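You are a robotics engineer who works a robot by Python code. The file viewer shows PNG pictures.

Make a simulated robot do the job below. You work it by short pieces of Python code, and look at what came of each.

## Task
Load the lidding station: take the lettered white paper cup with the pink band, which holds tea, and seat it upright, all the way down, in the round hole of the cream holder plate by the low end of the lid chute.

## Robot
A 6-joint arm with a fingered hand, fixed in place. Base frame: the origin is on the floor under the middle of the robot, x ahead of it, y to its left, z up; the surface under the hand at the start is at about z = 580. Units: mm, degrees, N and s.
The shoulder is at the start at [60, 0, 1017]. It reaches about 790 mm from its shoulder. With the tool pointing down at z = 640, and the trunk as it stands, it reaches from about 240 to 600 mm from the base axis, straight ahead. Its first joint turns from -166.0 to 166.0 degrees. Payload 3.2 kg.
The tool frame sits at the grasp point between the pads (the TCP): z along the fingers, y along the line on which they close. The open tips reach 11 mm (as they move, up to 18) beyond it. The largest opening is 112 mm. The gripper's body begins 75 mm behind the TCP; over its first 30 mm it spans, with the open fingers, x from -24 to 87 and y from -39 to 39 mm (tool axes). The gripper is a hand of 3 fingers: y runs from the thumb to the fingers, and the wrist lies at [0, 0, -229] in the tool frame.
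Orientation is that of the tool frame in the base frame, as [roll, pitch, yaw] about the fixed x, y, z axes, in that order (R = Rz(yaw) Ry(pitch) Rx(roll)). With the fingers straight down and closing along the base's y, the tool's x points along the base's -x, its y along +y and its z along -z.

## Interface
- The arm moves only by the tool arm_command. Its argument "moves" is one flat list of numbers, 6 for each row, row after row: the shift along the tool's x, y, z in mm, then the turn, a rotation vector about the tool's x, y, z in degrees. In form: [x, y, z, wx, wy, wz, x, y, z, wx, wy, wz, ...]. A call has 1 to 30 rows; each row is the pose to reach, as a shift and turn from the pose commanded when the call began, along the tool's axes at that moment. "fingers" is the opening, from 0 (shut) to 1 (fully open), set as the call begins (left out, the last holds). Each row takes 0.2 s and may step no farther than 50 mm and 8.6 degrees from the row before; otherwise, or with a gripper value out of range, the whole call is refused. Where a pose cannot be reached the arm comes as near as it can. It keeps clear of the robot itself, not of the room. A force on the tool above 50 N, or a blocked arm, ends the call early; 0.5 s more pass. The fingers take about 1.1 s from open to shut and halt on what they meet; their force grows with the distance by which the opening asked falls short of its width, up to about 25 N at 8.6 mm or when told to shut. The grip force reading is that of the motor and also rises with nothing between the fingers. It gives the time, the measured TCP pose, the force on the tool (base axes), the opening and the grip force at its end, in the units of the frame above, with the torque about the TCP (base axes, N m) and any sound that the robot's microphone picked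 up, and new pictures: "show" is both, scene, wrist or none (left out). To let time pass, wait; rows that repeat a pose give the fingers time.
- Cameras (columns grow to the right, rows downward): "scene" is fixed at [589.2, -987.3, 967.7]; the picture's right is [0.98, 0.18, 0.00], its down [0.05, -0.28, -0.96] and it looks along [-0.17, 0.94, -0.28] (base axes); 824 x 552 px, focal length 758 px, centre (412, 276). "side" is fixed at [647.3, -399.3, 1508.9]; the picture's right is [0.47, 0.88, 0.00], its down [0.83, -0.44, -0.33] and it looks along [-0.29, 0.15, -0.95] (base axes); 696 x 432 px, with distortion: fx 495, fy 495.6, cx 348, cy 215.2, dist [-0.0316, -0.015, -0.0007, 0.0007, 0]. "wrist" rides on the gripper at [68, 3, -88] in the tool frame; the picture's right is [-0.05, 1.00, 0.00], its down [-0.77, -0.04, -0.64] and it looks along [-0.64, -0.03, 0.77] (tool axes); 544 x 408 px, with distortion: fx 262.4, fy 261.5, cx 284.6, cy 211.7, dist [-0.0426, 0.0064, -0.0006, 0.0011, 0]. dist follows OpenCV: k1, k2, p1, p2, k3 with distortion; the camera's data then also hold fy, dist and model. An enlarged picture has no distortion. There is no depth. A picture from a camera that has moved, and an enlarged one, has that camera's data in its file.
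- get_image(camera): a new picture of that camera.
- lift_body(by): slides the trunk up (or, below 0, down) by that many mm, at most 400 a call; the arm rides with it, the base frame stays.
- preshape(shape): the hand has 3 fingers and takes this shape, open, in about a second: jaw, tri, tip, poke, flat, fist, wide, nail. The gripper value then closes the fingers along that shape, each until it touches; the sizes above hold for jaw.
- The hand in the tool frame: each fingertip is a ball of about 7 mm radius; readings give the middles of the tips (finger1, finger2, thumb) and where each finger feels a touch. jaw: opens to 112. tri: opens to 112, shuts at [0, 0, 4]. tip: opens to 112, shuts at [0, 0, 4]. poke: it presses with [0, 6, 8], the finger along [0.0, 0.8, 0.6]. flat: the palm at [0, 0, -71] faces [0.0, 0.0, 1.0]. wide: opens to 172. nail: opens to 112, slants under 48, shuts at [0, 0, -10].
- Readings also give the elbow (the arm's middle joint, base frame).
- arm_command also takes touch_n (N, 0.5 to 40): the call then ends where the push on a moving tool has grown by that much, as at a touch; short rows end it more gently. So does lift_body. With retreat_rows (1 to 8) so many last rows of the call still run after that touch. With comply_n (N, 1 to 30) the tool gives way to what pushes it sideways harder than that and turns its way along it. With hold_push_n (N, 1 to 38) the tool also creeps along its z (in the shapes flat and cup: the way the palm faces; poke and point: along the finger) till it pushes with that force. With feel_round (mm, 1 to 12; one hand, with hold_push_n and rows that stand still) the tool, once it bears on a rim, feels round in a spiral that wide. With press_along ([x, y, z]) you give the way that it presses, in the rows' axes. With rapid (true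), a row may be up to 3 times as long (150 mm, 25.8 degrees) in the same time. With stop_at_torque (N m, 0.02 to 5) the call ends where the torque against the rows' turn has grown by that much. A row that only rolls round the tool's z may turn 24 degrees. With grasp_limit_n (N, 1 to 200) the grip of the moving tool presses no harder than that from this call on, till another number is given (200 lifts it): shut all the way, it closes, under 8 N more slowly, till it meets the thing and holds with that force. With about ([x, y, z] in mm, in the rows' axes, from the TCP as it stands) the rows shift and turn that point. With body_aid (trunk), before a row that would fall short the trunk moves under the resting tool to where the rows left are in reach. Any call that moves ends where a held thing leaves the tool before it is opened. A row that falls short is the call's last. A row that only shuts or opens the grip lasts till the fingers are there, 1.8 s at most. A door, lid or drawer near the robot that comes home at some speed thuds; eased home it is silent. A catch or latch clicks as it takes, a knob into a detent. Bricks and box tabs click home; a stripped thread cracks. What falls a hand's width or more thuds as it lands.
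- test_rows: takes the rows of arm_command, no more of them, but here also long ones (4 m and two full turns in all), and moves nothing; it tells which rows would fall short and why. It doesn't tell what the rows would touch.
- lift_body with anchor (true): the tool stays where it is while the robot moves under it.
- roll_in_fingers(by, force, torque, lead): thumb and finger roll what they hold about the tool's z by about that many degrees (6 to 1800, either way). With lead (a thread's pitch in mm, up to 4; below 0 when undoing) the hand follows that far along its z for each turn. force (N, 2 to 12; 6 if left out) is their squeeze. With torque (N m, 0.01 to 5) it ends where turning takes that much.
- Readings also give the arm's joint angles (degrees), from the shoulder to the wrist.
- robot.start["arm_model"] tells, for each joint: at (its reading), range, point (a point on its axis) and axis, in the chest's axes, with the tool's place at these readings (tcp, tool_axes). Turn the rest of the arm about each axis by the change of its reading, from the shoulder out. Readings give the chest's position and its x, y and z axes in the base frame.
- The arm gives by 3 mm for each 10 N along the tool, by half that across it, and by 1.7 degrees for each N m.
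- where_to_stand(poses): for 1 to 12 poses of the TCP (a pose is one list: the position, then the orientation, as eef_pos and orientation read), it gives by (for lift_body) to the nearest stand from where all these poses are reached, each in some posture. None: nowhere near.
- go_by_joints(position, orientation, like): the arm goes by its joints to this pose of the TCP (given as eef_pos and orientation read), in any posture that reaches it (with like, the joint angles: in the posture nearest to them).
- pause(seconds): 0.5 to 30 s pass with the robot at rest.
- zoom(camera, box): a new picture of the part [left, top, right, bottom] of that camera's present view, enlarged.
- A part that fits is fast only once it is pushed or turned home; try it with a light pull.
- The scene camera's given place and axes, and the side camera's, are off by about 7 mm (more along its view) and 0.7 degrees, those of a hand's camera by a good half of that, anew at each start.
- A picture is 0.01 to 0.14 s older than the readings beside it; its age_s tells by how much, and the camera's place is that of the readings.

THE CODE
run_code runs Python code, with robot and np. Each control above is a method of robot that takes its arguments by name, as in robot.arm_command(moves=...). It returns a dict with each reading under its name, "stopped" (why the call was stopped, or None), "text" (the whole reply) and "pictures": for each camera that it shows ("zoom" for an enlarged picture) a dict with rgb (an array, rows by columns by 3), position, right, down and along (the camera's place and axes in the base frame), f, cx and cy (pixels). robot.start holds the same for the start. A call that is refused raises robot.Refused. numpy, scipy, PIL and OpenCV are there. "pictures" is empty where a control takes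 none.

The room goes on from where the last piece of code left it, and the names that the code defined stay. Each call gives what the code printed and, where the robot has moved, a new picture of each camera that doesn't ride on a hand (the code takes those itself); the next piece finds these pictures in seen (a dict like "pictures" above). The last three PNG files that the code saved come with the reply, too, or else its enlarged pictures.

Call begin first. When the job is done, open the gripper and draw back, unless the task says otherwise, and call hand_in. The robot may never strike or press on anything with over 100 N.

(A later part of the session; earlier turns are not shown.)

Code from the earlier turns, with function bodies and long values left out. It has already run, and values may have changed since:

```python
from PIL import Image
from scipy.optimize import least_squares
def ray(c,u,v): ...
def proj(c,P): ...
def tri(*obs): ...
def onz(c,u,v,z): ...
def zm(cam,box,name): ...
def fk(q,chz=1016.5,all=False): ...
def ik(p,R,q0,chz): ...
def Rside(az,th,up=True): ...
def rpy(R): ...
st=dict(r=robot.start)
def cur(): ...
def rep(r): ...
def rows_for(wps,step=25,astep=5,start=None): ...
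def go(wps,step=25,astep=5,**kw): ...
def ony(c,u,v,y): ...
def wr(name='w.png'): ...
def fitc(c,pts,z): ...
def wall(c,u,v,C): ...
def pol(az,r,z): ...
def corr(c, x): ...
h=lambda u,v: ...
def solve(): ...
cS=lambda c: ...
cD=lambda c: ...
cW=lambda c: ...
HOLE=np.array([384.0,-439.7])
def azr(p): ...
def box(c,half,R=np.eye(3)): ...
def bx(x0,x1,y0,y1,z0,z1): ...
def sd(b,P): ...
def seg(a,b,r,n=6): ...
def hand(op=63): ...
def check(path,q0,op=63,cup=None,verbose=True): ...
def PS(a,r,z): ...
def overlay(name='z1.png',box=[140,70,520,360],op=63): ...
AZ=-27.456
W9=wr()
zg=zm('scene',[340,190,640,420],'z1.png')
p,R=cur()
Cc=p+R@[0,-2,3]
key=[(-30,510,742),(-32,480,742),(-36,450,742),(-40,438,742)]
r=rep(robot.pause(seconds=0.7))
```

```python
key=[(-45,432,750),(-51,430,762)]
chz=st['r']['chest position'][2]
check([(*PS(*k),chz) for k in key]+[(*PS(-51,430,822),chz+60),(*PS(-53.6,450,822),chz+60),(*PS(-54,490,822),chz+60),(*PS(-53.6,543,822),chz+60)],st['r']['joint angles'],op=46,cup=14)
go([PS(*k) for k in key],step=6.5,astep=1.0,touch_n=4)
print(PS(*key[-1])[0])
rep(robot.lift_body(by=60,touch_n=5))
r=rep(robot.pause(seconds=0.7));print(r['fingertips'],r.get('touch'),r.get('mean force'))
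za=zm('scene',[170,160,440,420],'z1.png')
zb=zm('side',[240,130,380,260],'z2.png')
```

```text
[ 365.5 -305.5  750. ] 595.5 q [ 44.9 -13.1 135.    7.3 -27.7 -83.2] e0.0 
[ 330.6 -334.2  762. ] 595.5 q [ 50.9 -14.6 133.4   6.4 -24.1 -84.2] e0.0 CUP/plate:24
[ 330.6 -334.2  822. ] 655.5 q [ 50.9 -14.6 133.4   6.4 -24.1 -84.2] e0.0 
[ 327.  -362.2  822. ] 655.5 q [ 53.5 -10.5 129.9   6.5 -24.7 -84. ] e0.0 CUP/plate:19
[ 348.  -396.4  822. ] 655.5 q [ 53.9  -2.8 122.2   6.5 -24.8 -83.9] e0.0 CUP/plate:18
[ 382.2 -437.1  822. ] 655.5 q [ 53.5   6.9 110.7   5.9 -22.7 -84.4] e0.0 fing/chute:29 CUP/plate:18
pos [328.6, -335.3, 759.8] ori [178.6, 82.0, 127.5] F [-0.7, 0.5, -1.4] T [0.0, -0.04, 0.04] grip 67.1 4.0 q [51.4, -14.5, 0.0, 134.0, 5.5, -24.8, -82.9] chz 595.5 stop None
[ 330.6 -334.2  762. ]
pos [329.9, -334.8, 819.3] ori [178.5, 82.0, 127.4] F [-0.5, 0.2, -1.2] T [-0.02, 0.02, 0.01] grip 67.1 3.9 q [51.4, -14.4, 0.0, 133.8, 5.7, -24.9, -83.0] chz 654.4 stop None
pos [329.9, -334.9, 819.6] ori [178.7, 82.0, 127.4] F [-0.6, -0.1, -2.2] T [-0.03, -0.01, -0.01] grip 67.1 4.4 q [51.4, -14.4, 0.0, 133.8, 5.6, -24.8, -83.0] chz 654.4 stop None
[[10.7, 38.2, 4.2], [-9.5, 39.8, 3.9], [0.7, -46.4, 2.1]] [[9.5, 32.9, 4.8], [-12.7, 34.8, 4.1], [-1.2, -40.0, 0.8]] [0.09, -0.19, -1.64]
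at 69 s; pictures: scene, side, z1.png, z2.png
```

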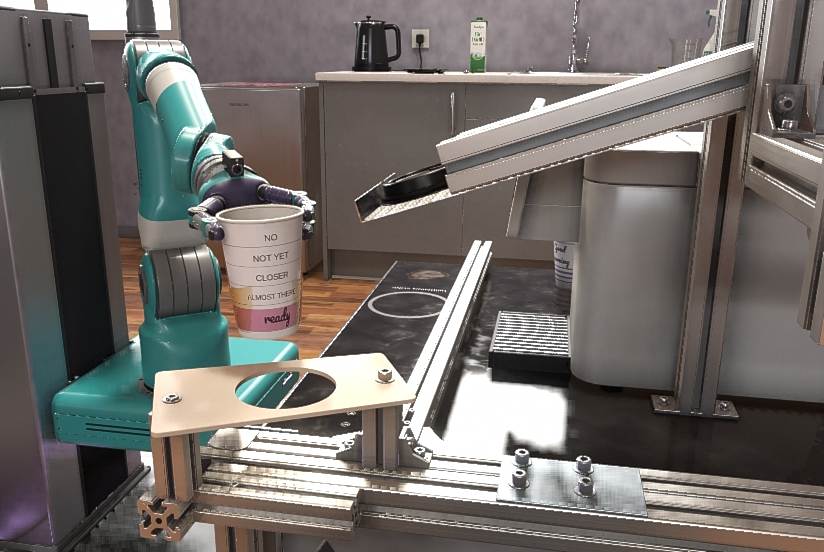

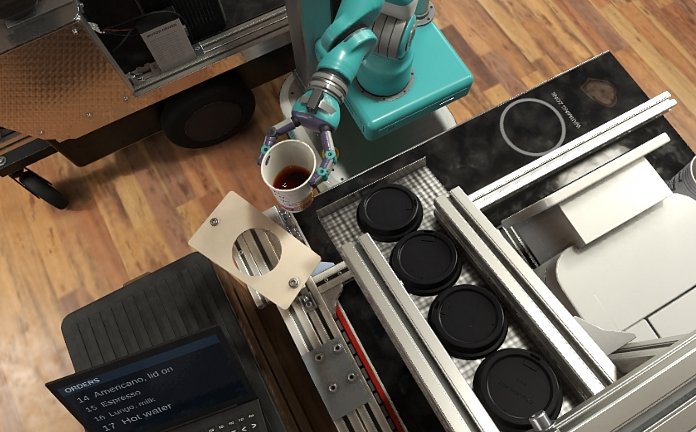

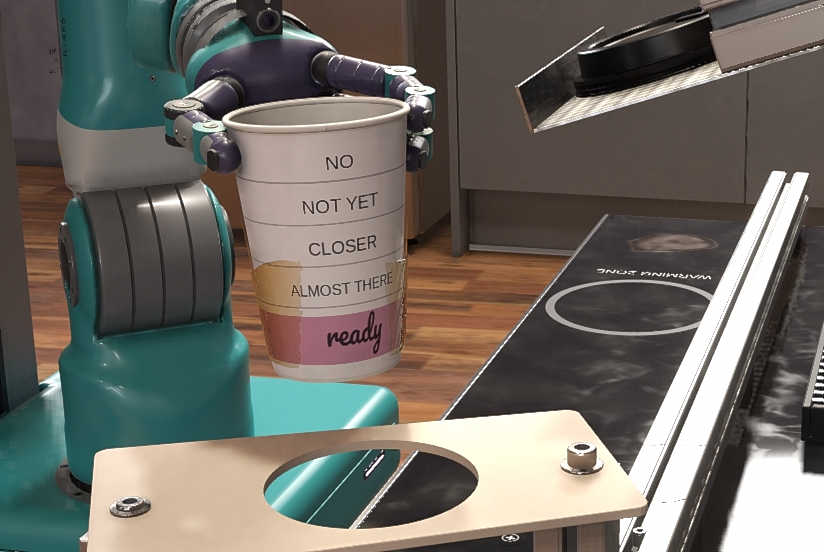

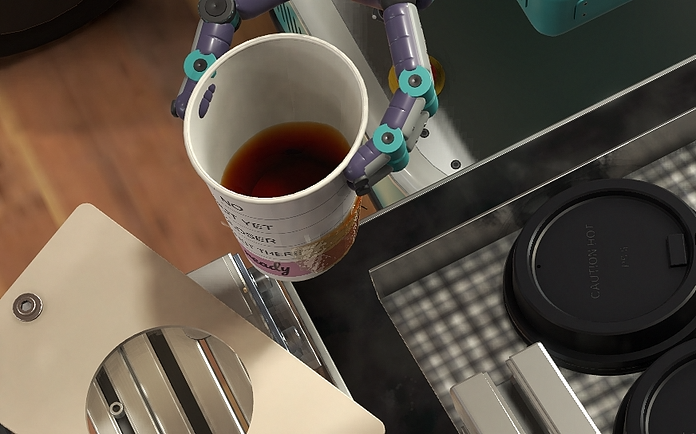

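```python
p,R=cur()
top,e=tri((cS(za),316,116),(cD(zb),276,118.5));print('top',top,e,'rel',top-p,'tool',R.T@(top-p))
o,d=ray(cS(za),337.5,362);t=((top[:2]-o[:2])@d[:2])/(d[:2]@d[:2]);print('bottom',o+t*d)
ft=p+np.array(st['r']['fingertips'])@R.T;print(proj(cS(za),ft),proj(cD(zb),ft))
key=[(-53.6,452,824),(-54,490,824),(-53.4,543,824)]
go([PS(*k) for k in key],step=6,astep=1.0,touch_n=3)
print(PS(*key[-1])[0])
r=rep(robot.pause(seconds=0.7));print(r['fingertips'],r.get('touch'),r.get('mean force'))
za=zm('scene',[120,200,460,428],'z1.png')
zb=zm('side',[180,185,320,295],'z2.png')
```

```text
top [ 326.6 -336.7  829.3] [0.0, 0.0] rel [-3.3 -1.8  9.7] tool [-9.5 -3.6 -2. ]
bottom [ 330.3 -335.2  714.8]
[[410.9 154.4]
 [414.6 111.3]
 [221.5 151.1]] [[361.6 176.9]
 [359.1 165.4]
 [191.9  99.7]]
pos [384.2, -435.4, 824.1] ori [-178.7, 82.0, 128.1] F [-0.2, 0.7, -1.4] T [-0.03, 0.01, -0.05] grip 67.1 4.7 q [53.5, 6.7, 0.0, 110.5, 4.7, -22.2, -83.7] chz 654.4 stop None
[ 383.8 -435.9  824. ]
pos [383.9, -435.2, 824.2] ori [-178.7, 82.0, 128.1] F [0.2, -0.1, -1.5] T [-0.02, 0.02, 0.01] grip 67.1 4.7 q [53.5, 6.6, 0.0, 110.6, 4.6, -22.2, -83.7] chz 654.4 stop None
[[10.7, 38.2, 4.2], [-9.5, 39.8, 3.9], [0.7, -46.4, 2.1]] [[8.6, 32.5, 3.5], [-11.6, 34.7, 3.5], [-1.2, -40.3, 1.7]] [-0.15, 0.05, -1.58]
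at 77 s; pictures: scene, side, z1.png, z2.png
```

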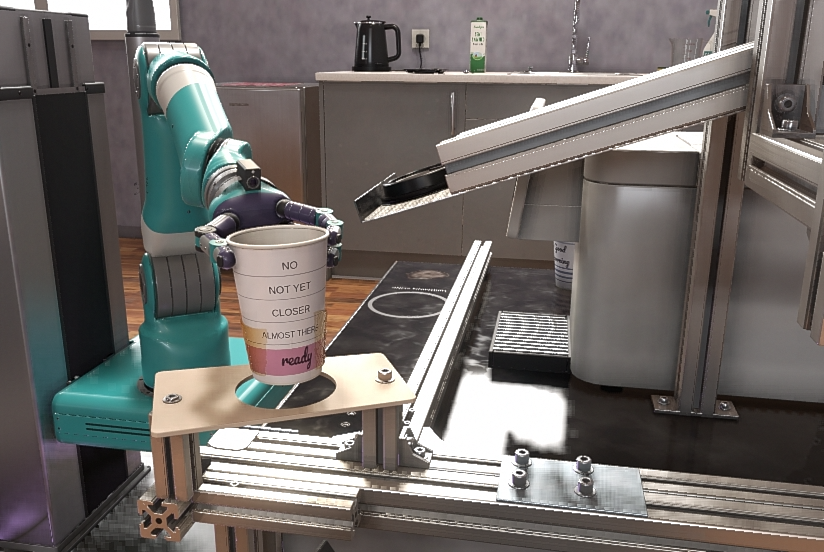

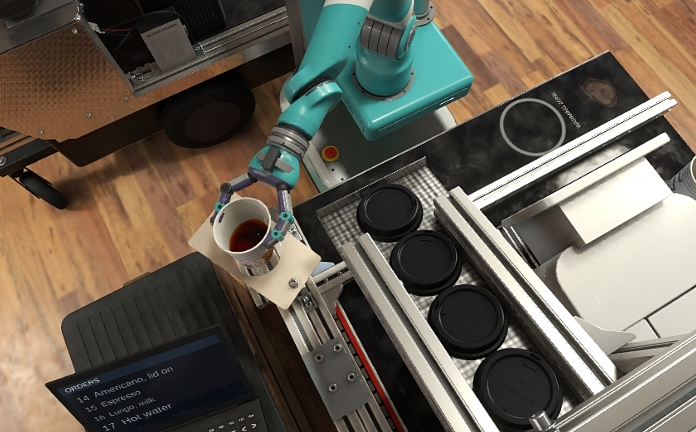

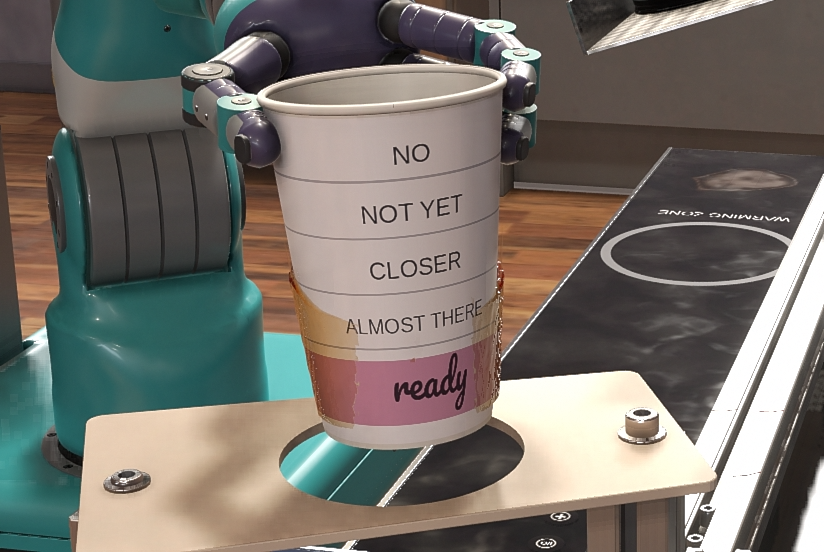

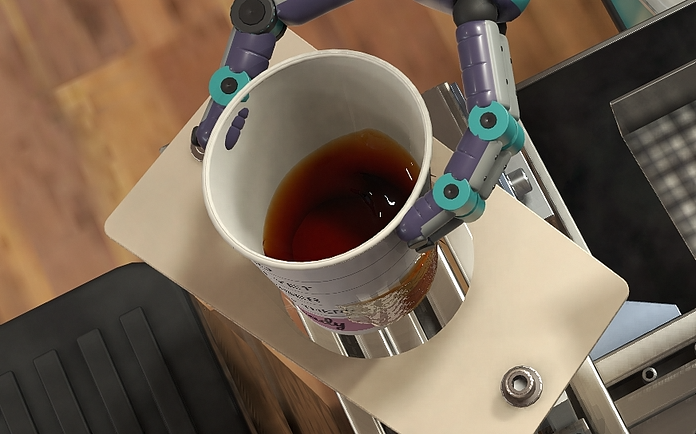

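```python
W10=robot.get_image(camera='wrist')['pictures']['wrist']
Image.fromarray(np.hstack([W9['rgb'],W10['rgb']])).resize((1632,612),Image.BICUBIC).save('w.png')
p,R=cur()
top,e=tri((cS(za),381.5,90),(cD(zb),317.5,159));print('top',top,e,'rel',top-p,'tool',R.T@(top-p))
o,d=ray(cS(za),408,423);t=((top[:2]-o[:2])@d[:2])/(d[:2]@d[:2]);print('bottom',o+t*d)
ft=p+np.array(st['r']['fingertips'])@R.T;print(ft,proj(cS(za),ft),proj(cD(zb),ft))
```

```text
top [ 380.9 -436.   832.7] [0.3, 0.3] rel [-3.  -0.8  8.5] tool [-8.3 -2.9 -2.3]
bottom [ 384.3 -434.8  715. ]
[[ 416.1 -414.5  812.9]
 [ 418.9 -415.5  832.9]
 [ 347.9 -464.6  823.4]] [[506.3 138.3]
 [512.1  81.3]
 [252.6 134.3]] [[420.9 229. ]
 [412.7 221.6]
 [215.4 125.9]]
at 79 s; pictures: w.png
```

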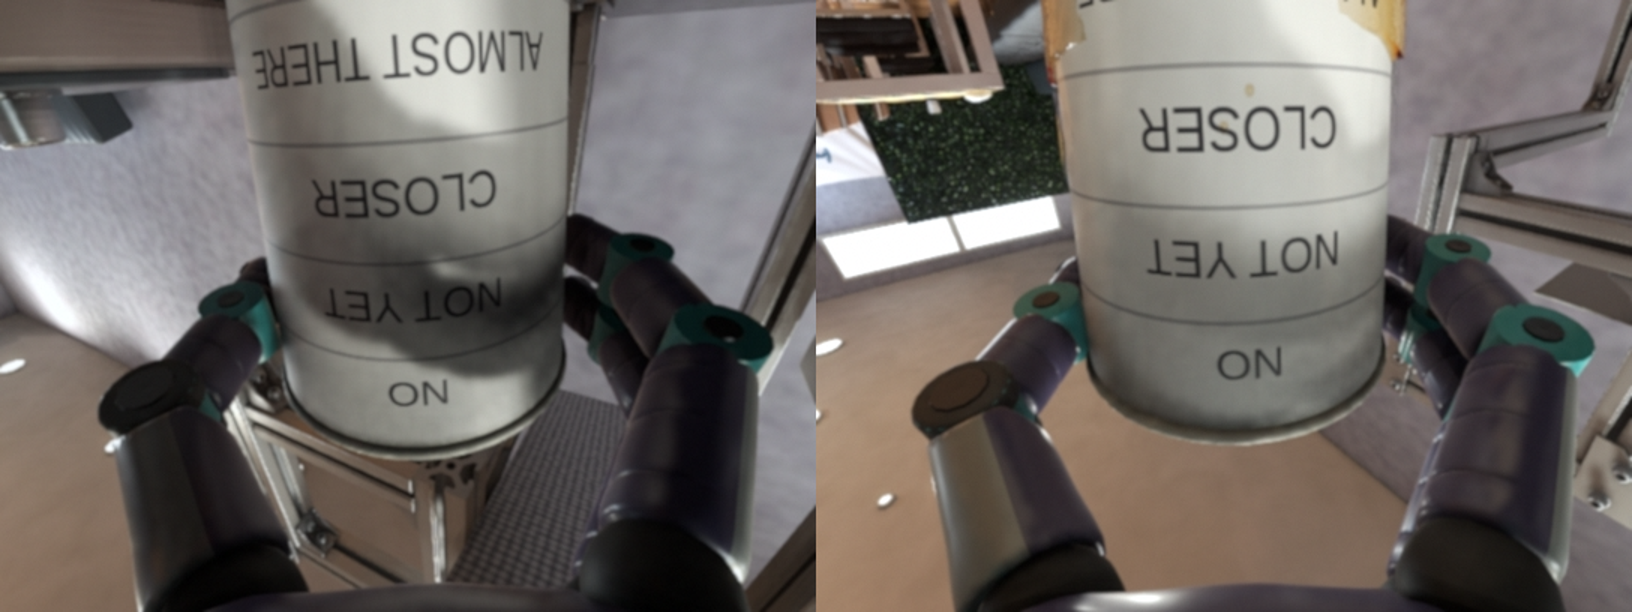

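```python
za2=zm('scene',[215,320,355,414],'z1.png')
zb2=zm('side',[199,190,315,282],'z2.png')
print(zb2['rgb'].shape,za2['rgb'].shape)
```

```text
(434, 696, 3) (552, 824, 3)
at 82 s; pictures: z1.png, z2.png
```

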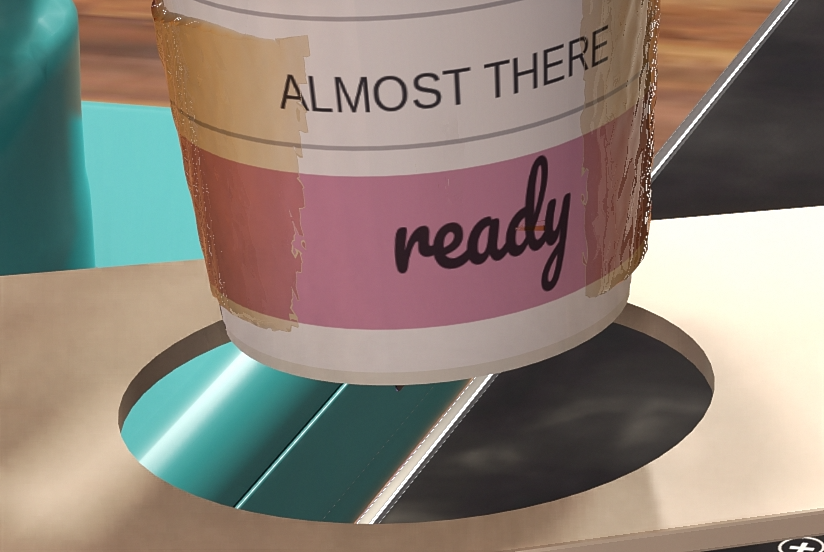

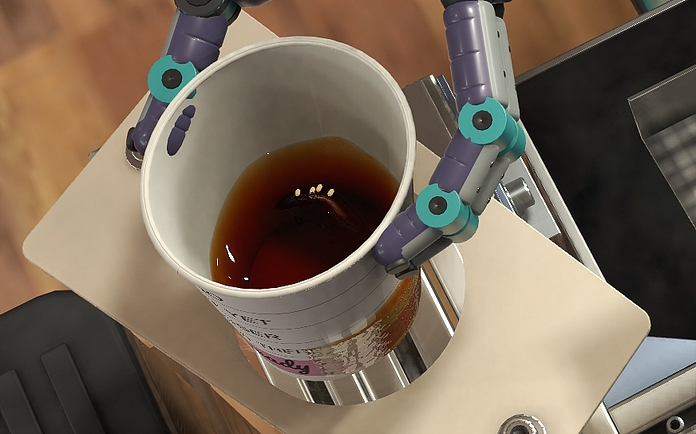

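```python
p,R=cur()
def fitcup(obs,p,R,x0=None):
    # obs: list of (cam,'top'/'bot',pts)
    yv=R[:,1]
    def ring(x,kind):
        a=np.array([x[3],x[4],1.]);a/=np.linalg.norm(a)
        e1=yv-a*(yv@a);e1/=np.linalg.norm(e1);e2=np.cross(a,e1)
        c=x[:3] if kind=='top' else x[:3]-a*109.8
        r=45 if kind=='top' else x[6]
        t=np.linspace(0,2*np.pi,1440)[:,None]
        return c+r*(x[5]*np.cos(t)*e1+np.sin(t)*e2),c
    def f(x):
        o=[]
        for c,k,pts in obs:
            P,cc=ring(x,k);uv=proj(c,P);sc=np.linalg.norm(cc-c['position'])/c['f'];mid=uv.mean(0)
            for q in pts:
                d=np.linalg.norm(uv-q,axis=1);i=d.argmin();tn=uv[(i+1)%1439]-uv[i-1];n=np.array([tn[1],-tn[0]]);n/=np.linalg.norm(n)
                if n@(uv[i]-mid)<0:n=-n
                o.append(n@(q-uv[i])*sc)
        o.append((x[6]-31)/1.0)
        return np.array(o)
    r=least_squares(f,x0 if x0 is not None else np.r_[p+[-2,-1,8],0,0,.92,31],diff_step=None,x_scale=[1,1,1,.01,.01,.01,1])
    x=r.x;print('top',x[:3],'bot',ring(x,'bot')[1],'tilt deg',np.degrees(x[3:5]),'squeeze %.3f rb %.1f'%(x[5],x[6]),'res',np.abs(r.fun).max())
    return x,ring(x,'bot')[1]
obs=[(cS(za),'top',[(257,99),(290,78),(380,65),(470,63),(506,79),(470,101),(390,113),(300,115)]),
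(cD(zb2),'top',[(141,190),(165,112),(220,58),(300,36),(370,58),(416,140),(395,220),(330,277),(255,297),(180,270)]),
(cS(za2),'bot',[(227,338),(260,362),(320,379),(400,385),(490,376),(560,358),(610,330),(629,303)]),
(cD(zb2),'bot',[(270,365),(305,377),(340,376),(372,364),(398,343)])]
xc,bot=fitcup(obs,p,R)
print(p,HOLE)
```

```text
top [ 380.4 -435.6  832.4] bot [ 387.1 -441.5  723. ] tilt deg [-3.5  3.1] squeeze 0.889 rb 34.1 res 3.116806505001535
[ 383.9 -435.2  824.2] [ 384.  -439.7]
at 82 s; pictures: none, as the robot has not moved
```

```python
def fitcup(obs,p,R,show=True):
    yv=R[:,1]
    def ring(x,kind):
        a=np.array([x[3],x[4],1.]);a/=np.linalg.norm(a)
        e1=yv-a*(yv@a);e1/=np.linalg.norm(e1);e2=np.cross(a,e1)
        e1,e2=np.cos(x[7])*e1+np.sin(x[7])*e2,-np.sin(x[7])*e1+np.cos(x[7])*e2
        c=x[:3] if kind=='top' else x[:3]-a*x[8]
        r=45 if kind=='top' else x[6]
        t=np.linspace(0,2*np.pi,1440)[:,None]
        return c+r*(x[5]*np.cos(t)*e1+x[9]*np.sin(t)*e2),c
    def f(x):
        o=[]
        for c,k,pts in obs:
            P,cc=ring(x,k);uv=proj(c,P);sc=np.linalg.norm(cc-c['position'])/c['f'];mid=uv.mean(0)
            for q in pts:
                d=np.linalg.norm(uv-q,axis=1);i=d.argmin();tn=uv[(i+1)%1439]-uv[i-1];n=np.array([tn[1],-tn[0]]);n/=np.linalg.norm(n)
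                if n@(uv[i]-mid)<0:n=-n
                o.append(n@(q-uv[i])*sc)
        o+= [(x[6]-31)/2.0,(x[8]-110)/3,x[7]/.3]
        return np.array(o)
    r=least_squares(f,np.r_[p+[-2,-1,8],0,0,.92,31,0,110,1],x_scale=[1,1,1,.01,.01,.01,1,.05,1,.01],loss='soft_l1',f_scale=.5)
    x=r.x;print('top',x[:3],'bot',ring(x,'bot')[1],'tilt deg',np.degrees(x[3:5]),'squeeze %.3f %.3f rb %.1f ang %.1f h %.1f'%(x[5],x[9],x[6],np.degrees(x[7]),x[8]));print('res',r.fun)
    return x,ring(x,'bot')[1]
xc,bot=fitcup(obs,p,R)
xc2,bot2=fitcup(obs[1:],p,R)
```

```text
top [ 380.8 -435.5  833.3] bot [ 387.4 -441.1  721.3] tilt deg [-3.4  2.9] squeeze 0.886 0.977 rb 33.8 ang -7.2 h 112.3
res [ 0.2  1.2  1.3  2.1  0.5  0.7  1.   1.4 -0.4 -0.1  0.3  0.  -0.5  0.1  0.6 -0.4 -0.5 -1.2 -0.4 -0.2  0.1  0.4  0.4  0.3 -0.5 -1.9  2.4  0.8  0.2
 -0.1 -0.5  1.4  0.8 -0.4]
top [ 379.6 -435.2  830.5] bot [ 388.6 -444.3  720.9] tilt deg [-4.7  4.8] squeeze 0.895 0.978 rb 31.9 ang -1.8 h 110.3
res [ 0.  -0.2  0.3  0.2 -0.2 -0.1  0.3 -0.3  0.2 -0.1  0.  -0.6 -0.1  0.4  0.5  0.3 -0.5 -1.7  1.  -0.3 -0.3  0.3  0.9  0.5  0.1 -0.1]
at 82 s; pictures: none, as the robot has not moved
```

```python
p,R=cur()
az=np.degrees(np.arctan2(R[1,2],R[0,2]));print(az)
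tgt=p+[3.0,-3.6,-3]
go([(tgt,Rside(az,13,False))],step=2,astep=0.8,touch_n=3)
print(tgt)
r=rep(robot.pause(seconds=0.5));print(r['fingertips'],r.get('touch'),r.get('mean force'))
za=zm('scene',[150,215,430,403],'z1.png')
zb=zm('side',[199,200,315,272],'z2.png')
W11=robot.get_image(camera='wrist')['pictures']['wrist']
Image.fromarray(np.hstack([W10['rgb'],W11['rgb']])).resize((1632,612),Image.BICUBIC).save('w.png')
```

```text
-53.21277139521225
pos [387.2, -440.3, 820.5] ori [180.0, 77.1, 126.9] F [-0.8, 0.2, -1.8] T [0.0, 0.01, 0.0] grip 67.1 4.3 q [53.5, 7.2, 0.0, 105.9, 0.4, -11.8, -84.6] chz 654.4 stop None
[ 386.9 -438.8  821.2]
pos [387.1, -440.1, 820.3] ori [180.0, 77.1, 127.0] F [0.3, -0.2, -1.8] T [0.0, 0.03, 0.0] grip 67.1 4.3 q [53.6, 7.2, 0.0, 106.0, 0.4, -11.9, -84.6] chz 654.4 stop None
[[10.7, 38.2, 4.2], [-9.5, 39.8, 3.9], [0.7, -46.4, 2.1]] [[9.1, 33.2, 4.2], [-12.2, 35.7, 3.2], [-1.0, -39.2, 1.1]] [-0.19, 0.35, -1.43]
at 87 s; pictures: scene, side, z1.png, z2.png, w.png
```

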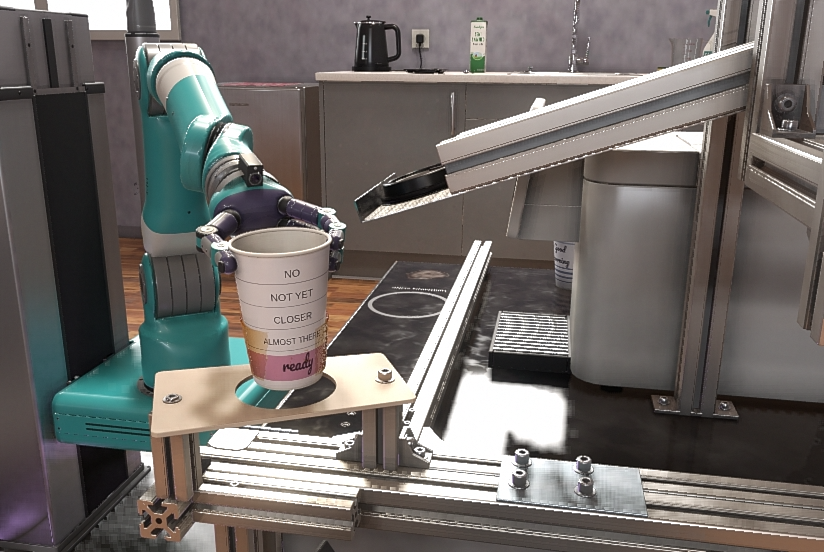

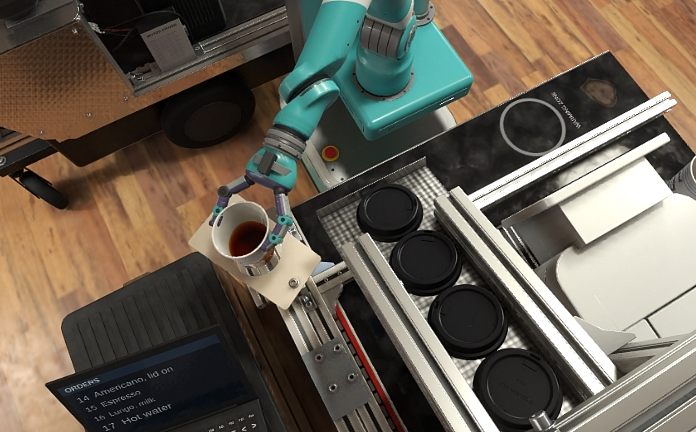

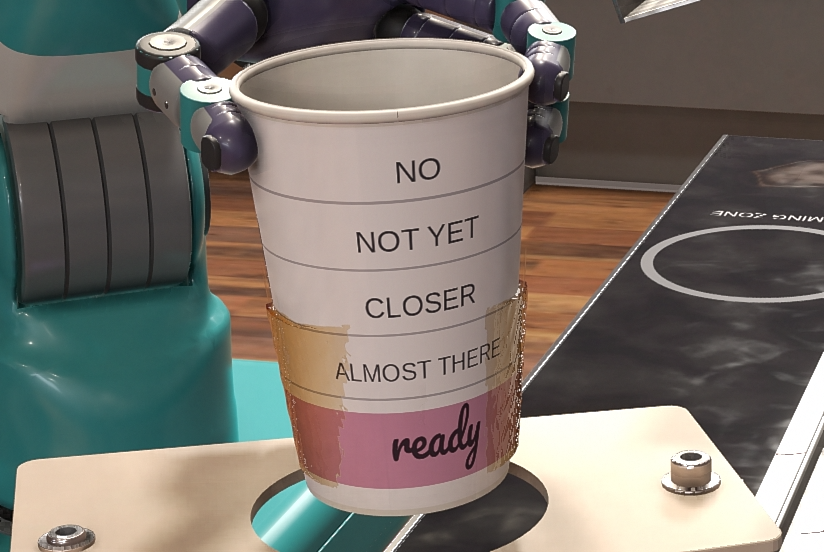

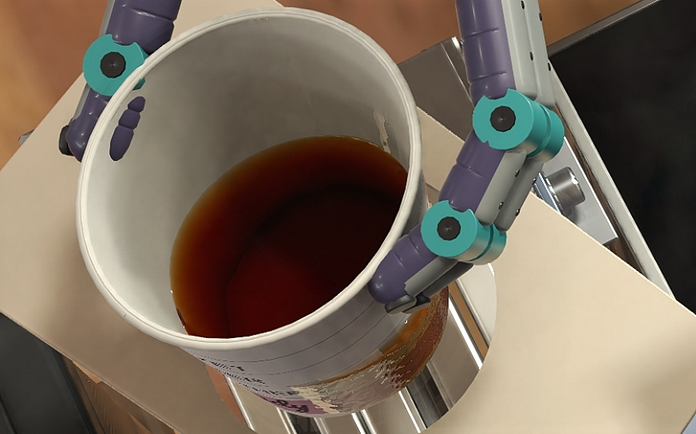

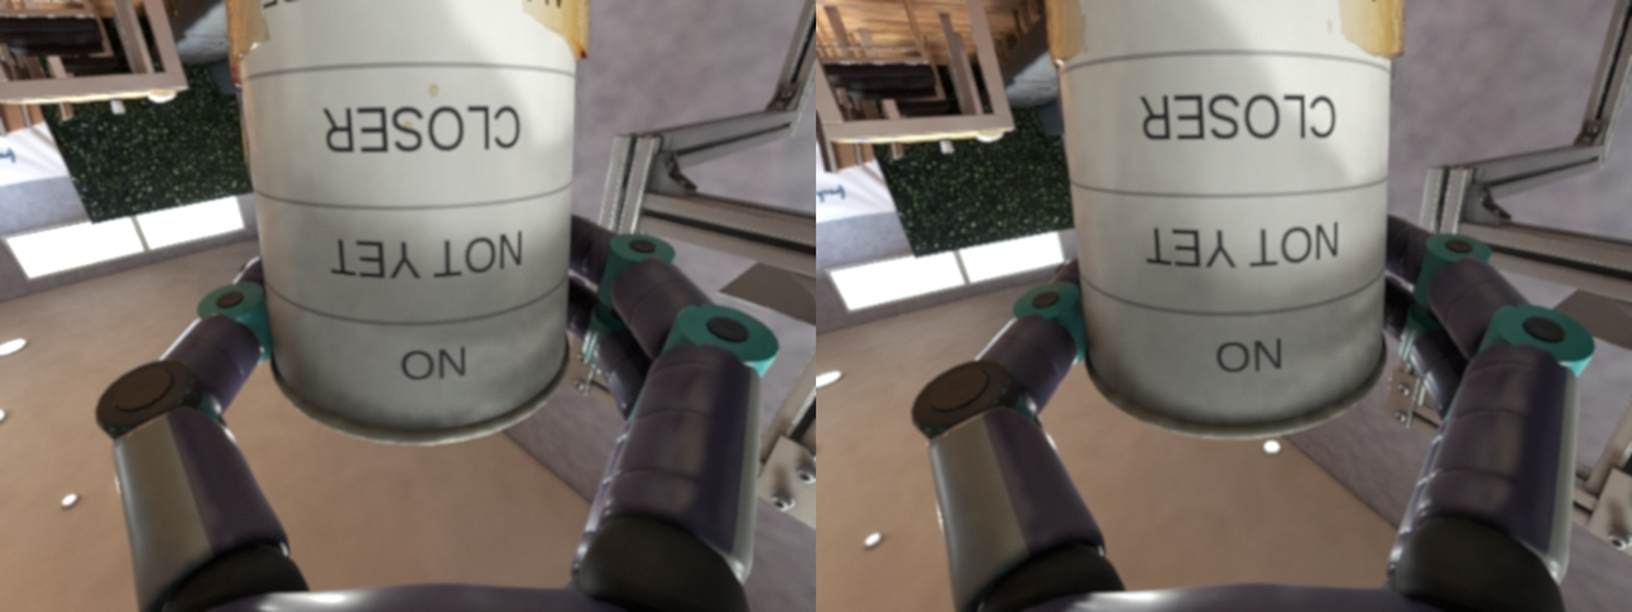

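```python
p,R=cur()
obs=[(cS(za),'top',[(230,90),(265,61),(370,39),(480,42),(534,70),(495,100),(400,121),(290,119)]),
(cD(zb),'top',[(77,210),(100,115),(165,44),(270,7),(365,38),(422,135),(400,240),(320,322),(215,352),(120,312)]),
(cS(za),'bot',[(308,486),(330,505),(370,514),(410,515),(460,506),(495,488),(509,466)]),
(cD(zb),'bot',[(280,410),(320,417),(360,409),(400,389)])]
xc,bot=fitcup(obs,p,R)
print('bottom offset',bot[:2]-HOLE,'top offset',xc[:2]-HOLE)
if np.linalg.norm(bot[:2]-HOLE)<7:
    d=-(0.6*(bot[:2]-HOLE)+0.4*(xc[:2]-HOLE))
    go([(p+[d[0],d[1],-4],R),(p+[d[0],d[1],-35],R)],step=3,touch_n=1.5)
    r=rep(robot.pause(seconds=0.5));print(r['fingertips'],r.get('touch'),r.get('mean force'))
    za=zm('scene',[150,245,430,433],'z1.png')
    zb=zm('side',[196,203,324,283],'z2.png')
```

```text
top [ 384.5 -440.6  830.6] bot [ 386.6 -439.8  717.5] tilt deg [-1.1 -0.4] squeeze 0.891 0.982 rb 32.1 ang -5.1 h 113.1
res [-0.2  0.   1.2  1.4  0.  -0.2  1.1  1.3 -0.5  0.2  0.2  0.2 -0.7  0.2  0.3 -0.1 -0.  -0.6 -0.3  0.2  0.   0.1  0.1 -0.3 -0.7  1.5  0.5 -0.3  0.1
  0.6  1.  -0.3]
bottom offset [ 2.6 -0.1] top offset [ 0.5 -0.9]
pos [385.2, -439.3, 786.9] ori [-179.9, 77.1, 127.0] F [1.0, -0.3, -0.9] T [-0.03, 0.03, 0.02] grip 67.1 4.5 q [53.6, 9.2, 0.0, 111.5, 3.5, -20.6, -83.3] chz 654.4 stop None
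pos [385.2, -439.2, 787.1] ori [-179.9, 77.1, 127.0] F [0.3, 0.1, -1.9] T [0.0, -0.03, 0.0] grip 67.1 4.5 q [53.6, 9.2, 0.0, 111.5, 3.5, -20.6, -83.4] chz 654.4 stop None
[[10.7, 38.2, 4.2], [-9.5, 39.8, 3.9], [0.7, -46.4, 2.1]] [[9.3, 32.3, 3.8], [-11.7, 34.8, 4.1], [-0.9, -39.2, 1.0]] [0.03, 0.01, -1.44]
at 93 s; pictures: scene, side, z1.png, z2.png
```

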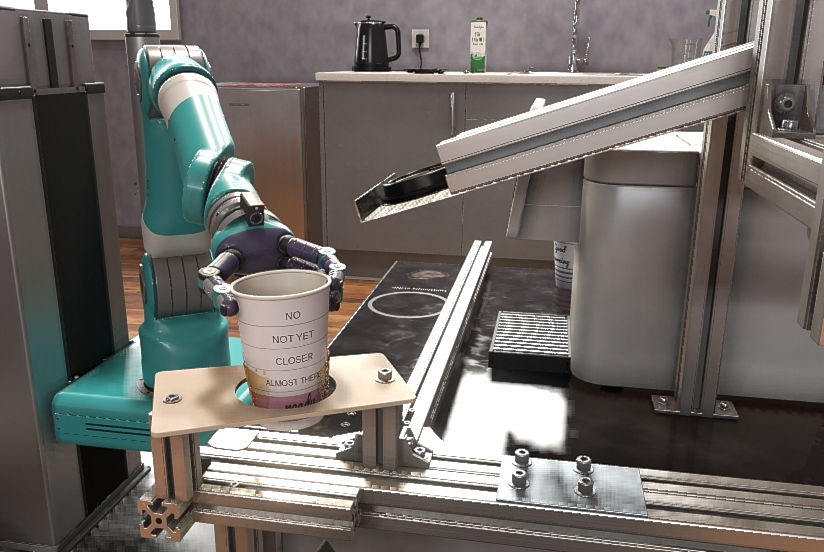

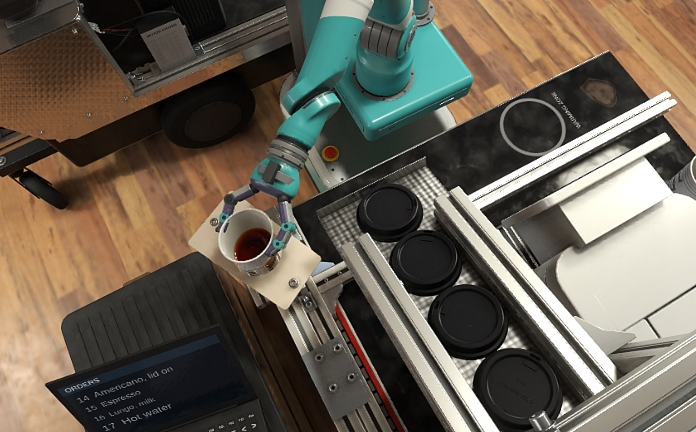

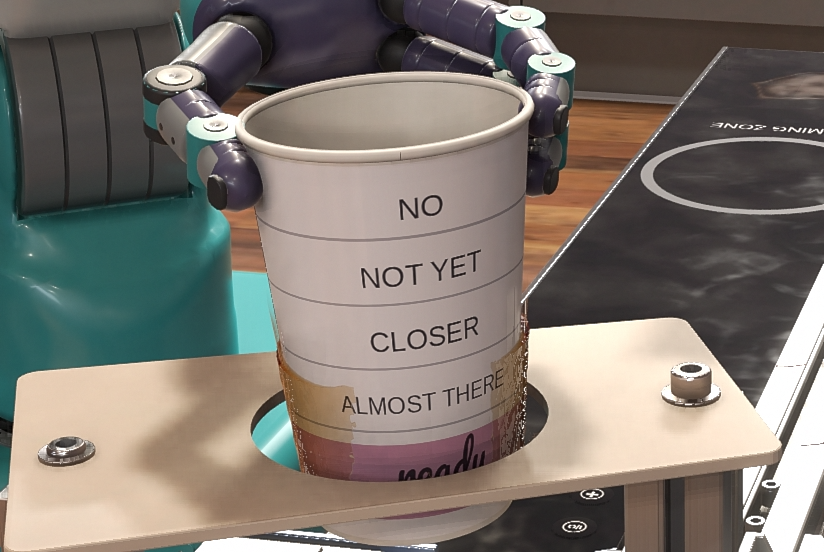

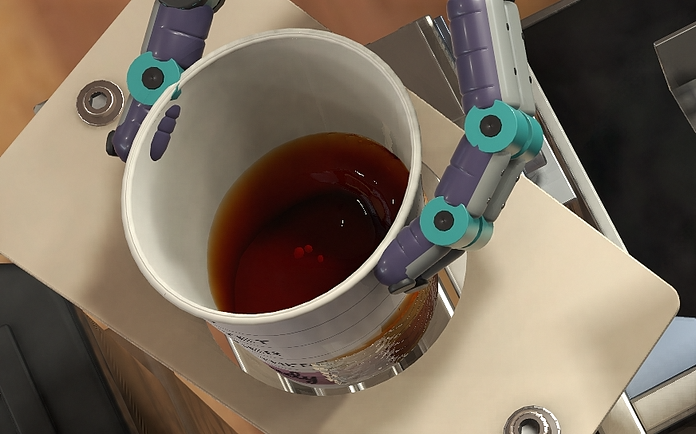

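```python
p,R=cur()
top,e=tri((cS(za),384,117),(cD(zb),271.5,176));print('top',top,e,top[:2]-HOLE,top-p)
go([(p+[-0.3,0,-44],R)],step=3,touch_n=1.5)
r=rep(robot.pause(seconds=0.5));print(r['fingertips'],r.get('touch'),r.get('mean force'))
za=zm('scene',[150,295,430,483],'z1.png')
zb=zm('side',[196,206,324,286],'z2.png')
```

```text
top [ 383.  -439.6  794.6] [0.2, 0.2] [-1.   0.1] [-2.2 -0.4  7.5]
pos [383.8, -438.9, 742.6] ori [179.9, 77.0, 126.9] F [0.0, 0.0, -1.7] T [0.0, -0.01, 0.01] grip 67.1 4.7 q [54.0, 13.2, 0.0, 116.8, 6.2, -31.4, -80.5] chz 654.4 stop None
pos [383.9, -438.8, 742.5] ori [179.9, 77.1, 127.1] F [-0.4, -0.2, -1.7] T [-0.02, -0.03, 0.06] grip 67.0 4.7 q [53.9, 13.2, 0.0, 116.8, 6.2, -31.4, -80.6] chz 654.4 stop None
[[10.7, 38.2, 4.2], [-9.6, 38.3, 3.7], [0.7, -46.4, 2.1]] [[8.7, 32.6, 4.3], [-12.0, 36.5, 3.9], [-1.4, -39.6, 0.5]] [0.06, -0.1, -1.29]
at 100 s; pictures: scene, side, z1.png, z2.png
```

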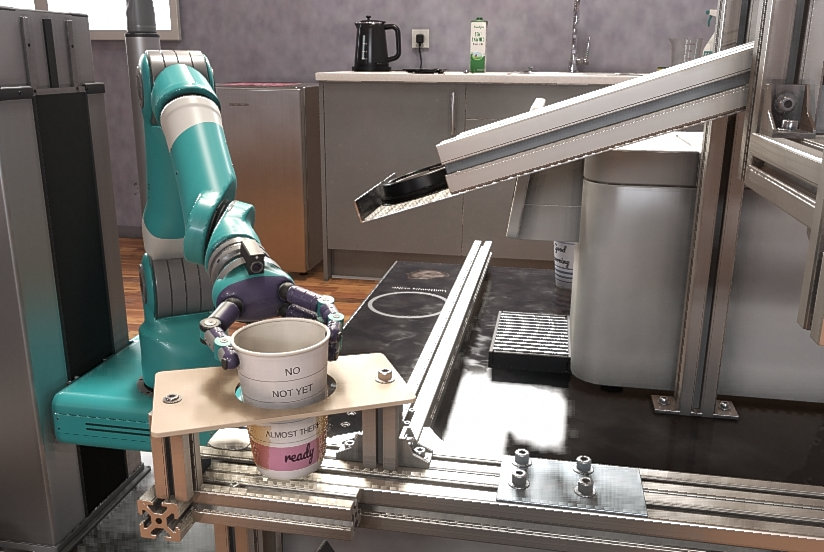

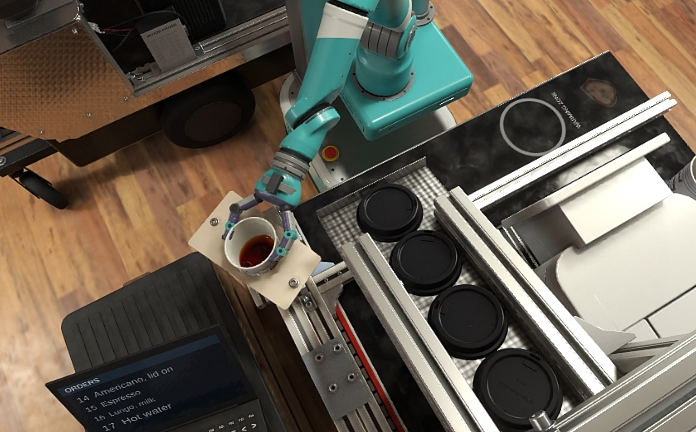

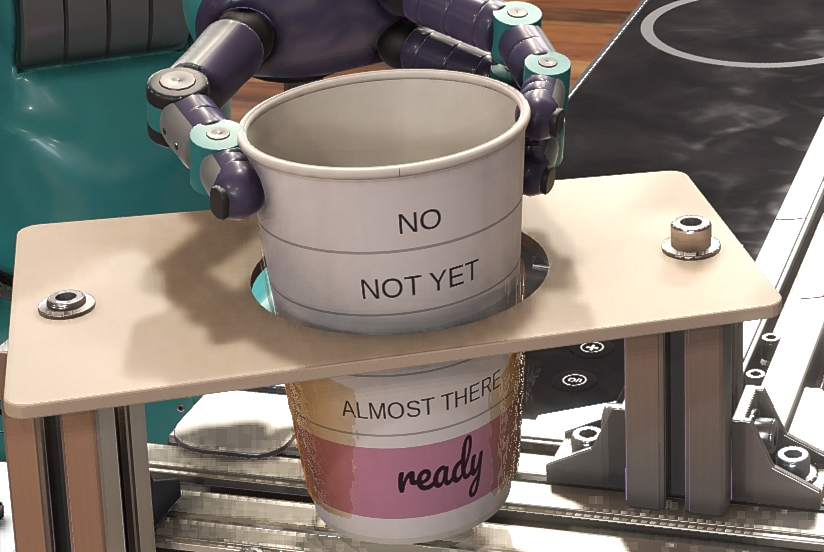

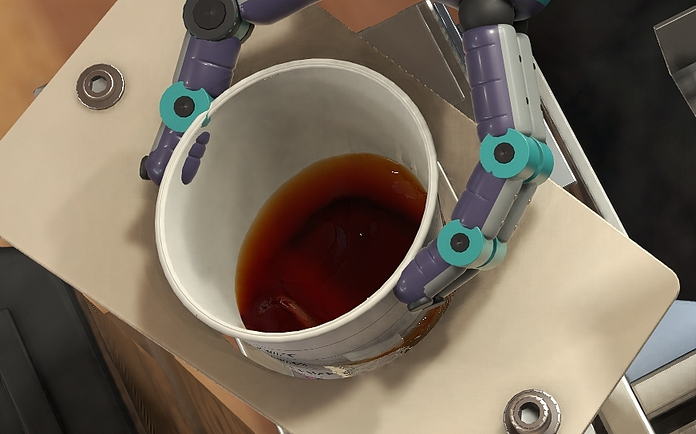

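```python
p,R=cur()
top,e=tri((cS(za),384.5,123.5),(cD(zb),297,200));print('top',top,e,top[:2]-HOLE,top-p)
d=np.clip(HOLE-top[:2],-2.5,2.5)
go([(p+[d[0],d[1],-3],R),(p+[d[0],d[1],-14.5],R)],step=1,touch_n=2.0)
r=rep(robot.pause(seconds=0.7));print(r['fingertips'],r.get('touch'),r.get('mean force'))
za=zm('scene',[150,305,430,500],'z1.png')
zb=zm('side',[196,206,324,286],'z2.png')
```

```text
top [ 381.4 -440.6  750.4] [0.2, 0.2] [-2.6 -0.9] [-2.5 -1.8  7.9]
pos [386.7, -437.0, 733.2] ori [-179.7, 77.1, 127.2] F [0.0, 0.2, 0.1] T [-0.03, 0.05, -0.03] grip 67.0 4.8 q [53.3, 14.2, 0.0, 117.6, 8.2, -33.5, -81.2] chz 654.4 stop stopped in row 12: the force on the tool changed by as much as was asked; the commanded pose now lies on the row's line, as far along as the tool got
pos [386.7, -437.0, 733.2] ori [-179.7, 77.1, 127.2] F [0.5, 0.9, -0.4] T [0.0, 0.05, -0.03] grip 67.0 4.4 q [53.3, 14.2, 0.0, 117.6, 8.2, -33.5, -81.2] chz 654.4 stop None
[[10.7, 38.2, 4.2], [-9.6, 38.3, 3.7], [0.7, -46.4, 2.1]] [[8.7, 34.5, 4.3], [-12.2, 36.4, 4.1], [-1.2, -39.7, 0.4]] [0.3, -0.08, 0.18]
at 106 s; pictures: scene, side, z1.png, z2.png
```

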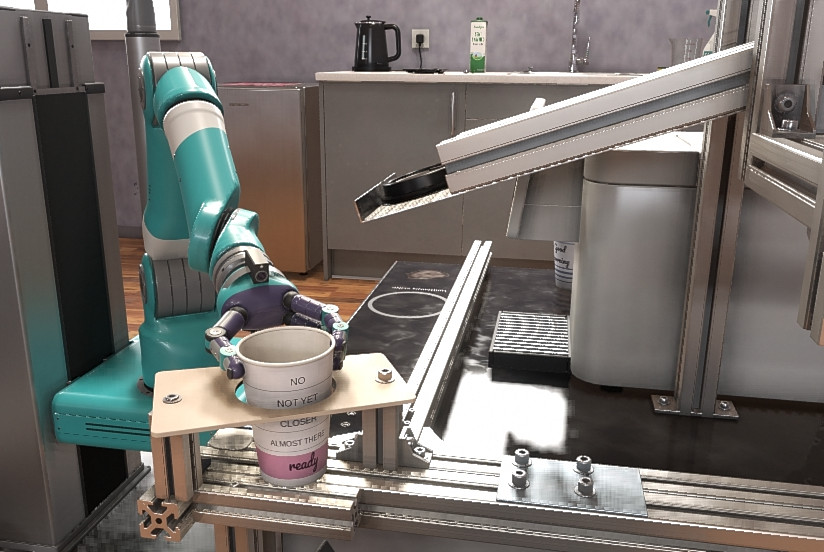

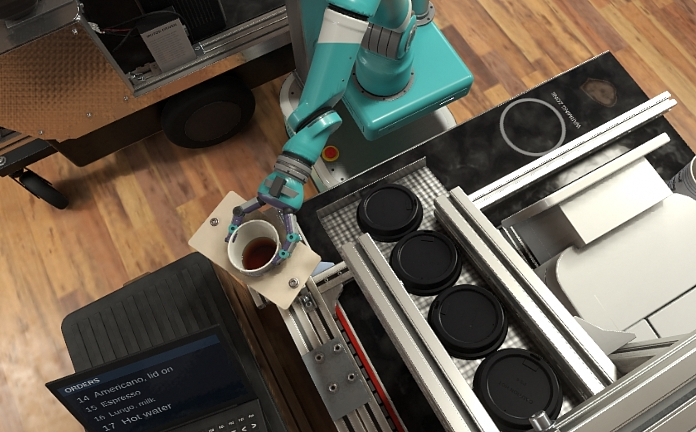

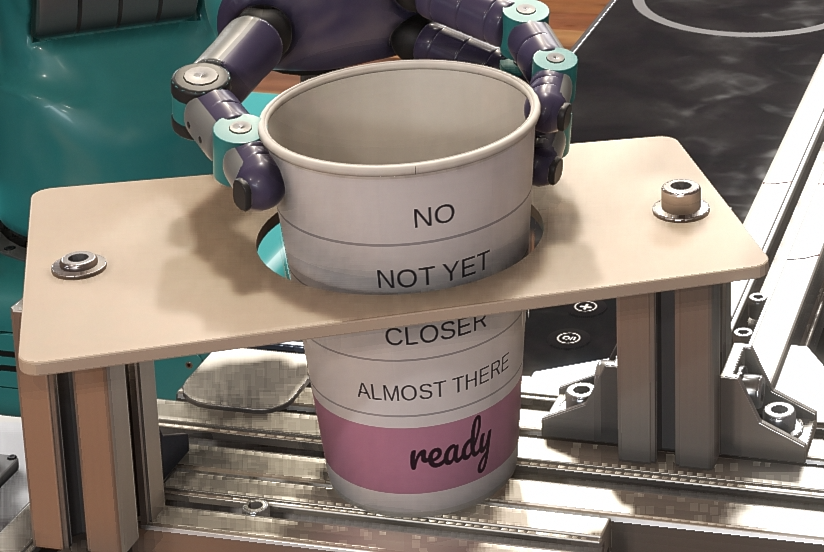

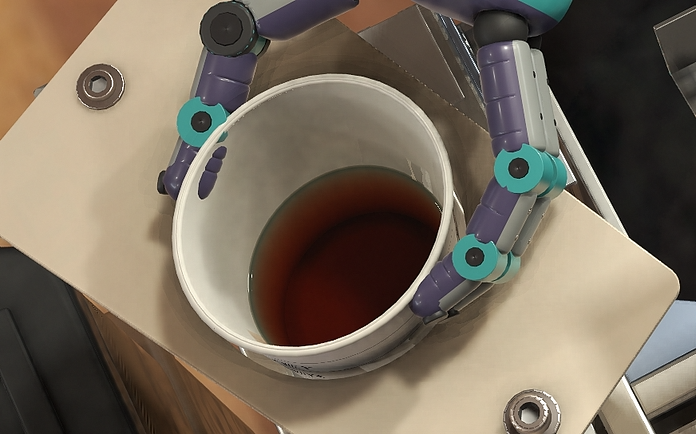

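```python
for f in (0.68,0.76,0.84,0.93):
    r=rep(robot.arm_command(moves=[0]*12,fingers=f));print(r['fingertips'],r.get('touch'),r.get('mean force'))
za=zm('scene',[150,305,430,500],'z1.png')
zb=zm('side',[196,206,324,286],'z2.png')
```

```text
pos [387.9, -436.9, 732.8] ori [-179.8, 77.1, 127.0] F [-0.4, -0.6, -0.7] T [0.04, 0.0, 0.0] grip 74.8 0.0 q [53.4, 14.4, 0.0, 117.4, 8.0, -33.5, -81.1] chz 654.4 stop None
[[10.2, 42.6, 4.1], [-10.6, 44.0, 4.3], [-0.1, -49.0, 3.2]] None [0.08, 0.17, -0.17]
pos [387.9, -436.9, 732.9] ori [-179.9, 77.1, 127.0] F [0.2, 0.6, -0.1] T [-0.02, -0.01, 0.05] grip 81.9 0.0 q [53.4, 14.4, 0.0, 117.4, 8.0, -33.5, -81.0] chz 654.4 stop None
[[10.5, 48.9, 4.6], [-10.0, 49.6, 4.1], [1.0, -51.1, 3.1]] None [0.08, -0.01, 0.24]
pos [387.9, -436.8, 732.9] ori [-179.9, 77.1, 127.0] F [0.4, 0.2, 0.3] T [0.03, 0.02, -0.03] grip 92.8 0.0 q [53.4, 14.4, 0.0, 117.4, 8.0, -33.5, -81.0] chz 654.4 stop None
[[10.0, 54.4, 4.1], [-9.8, 53.7, 5.2], [-0.3, -55.4, 3.1]] None [-0.15, 0.1, -0.1]
pos [387.9, -436.9, 732.9] ori [-179.9, 77.1, 127.0] F [0.5, 0.0, -0.1] T [0.0, -0.04, -0.01] grip 102.9 0.2 q [53.4, 14.4, 0.0, 117.4, 8.0, -33.5, -81.0] chz 654.4 stop None
[[10.0, 58.7, 3.7], [-9.9, 58.3, 4.0], [0.2, -60.3, 3.2]] None [-0.31, 0.01, 0.13]
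at 110 s; pictures: scene, side, z1.png, z2.png
```

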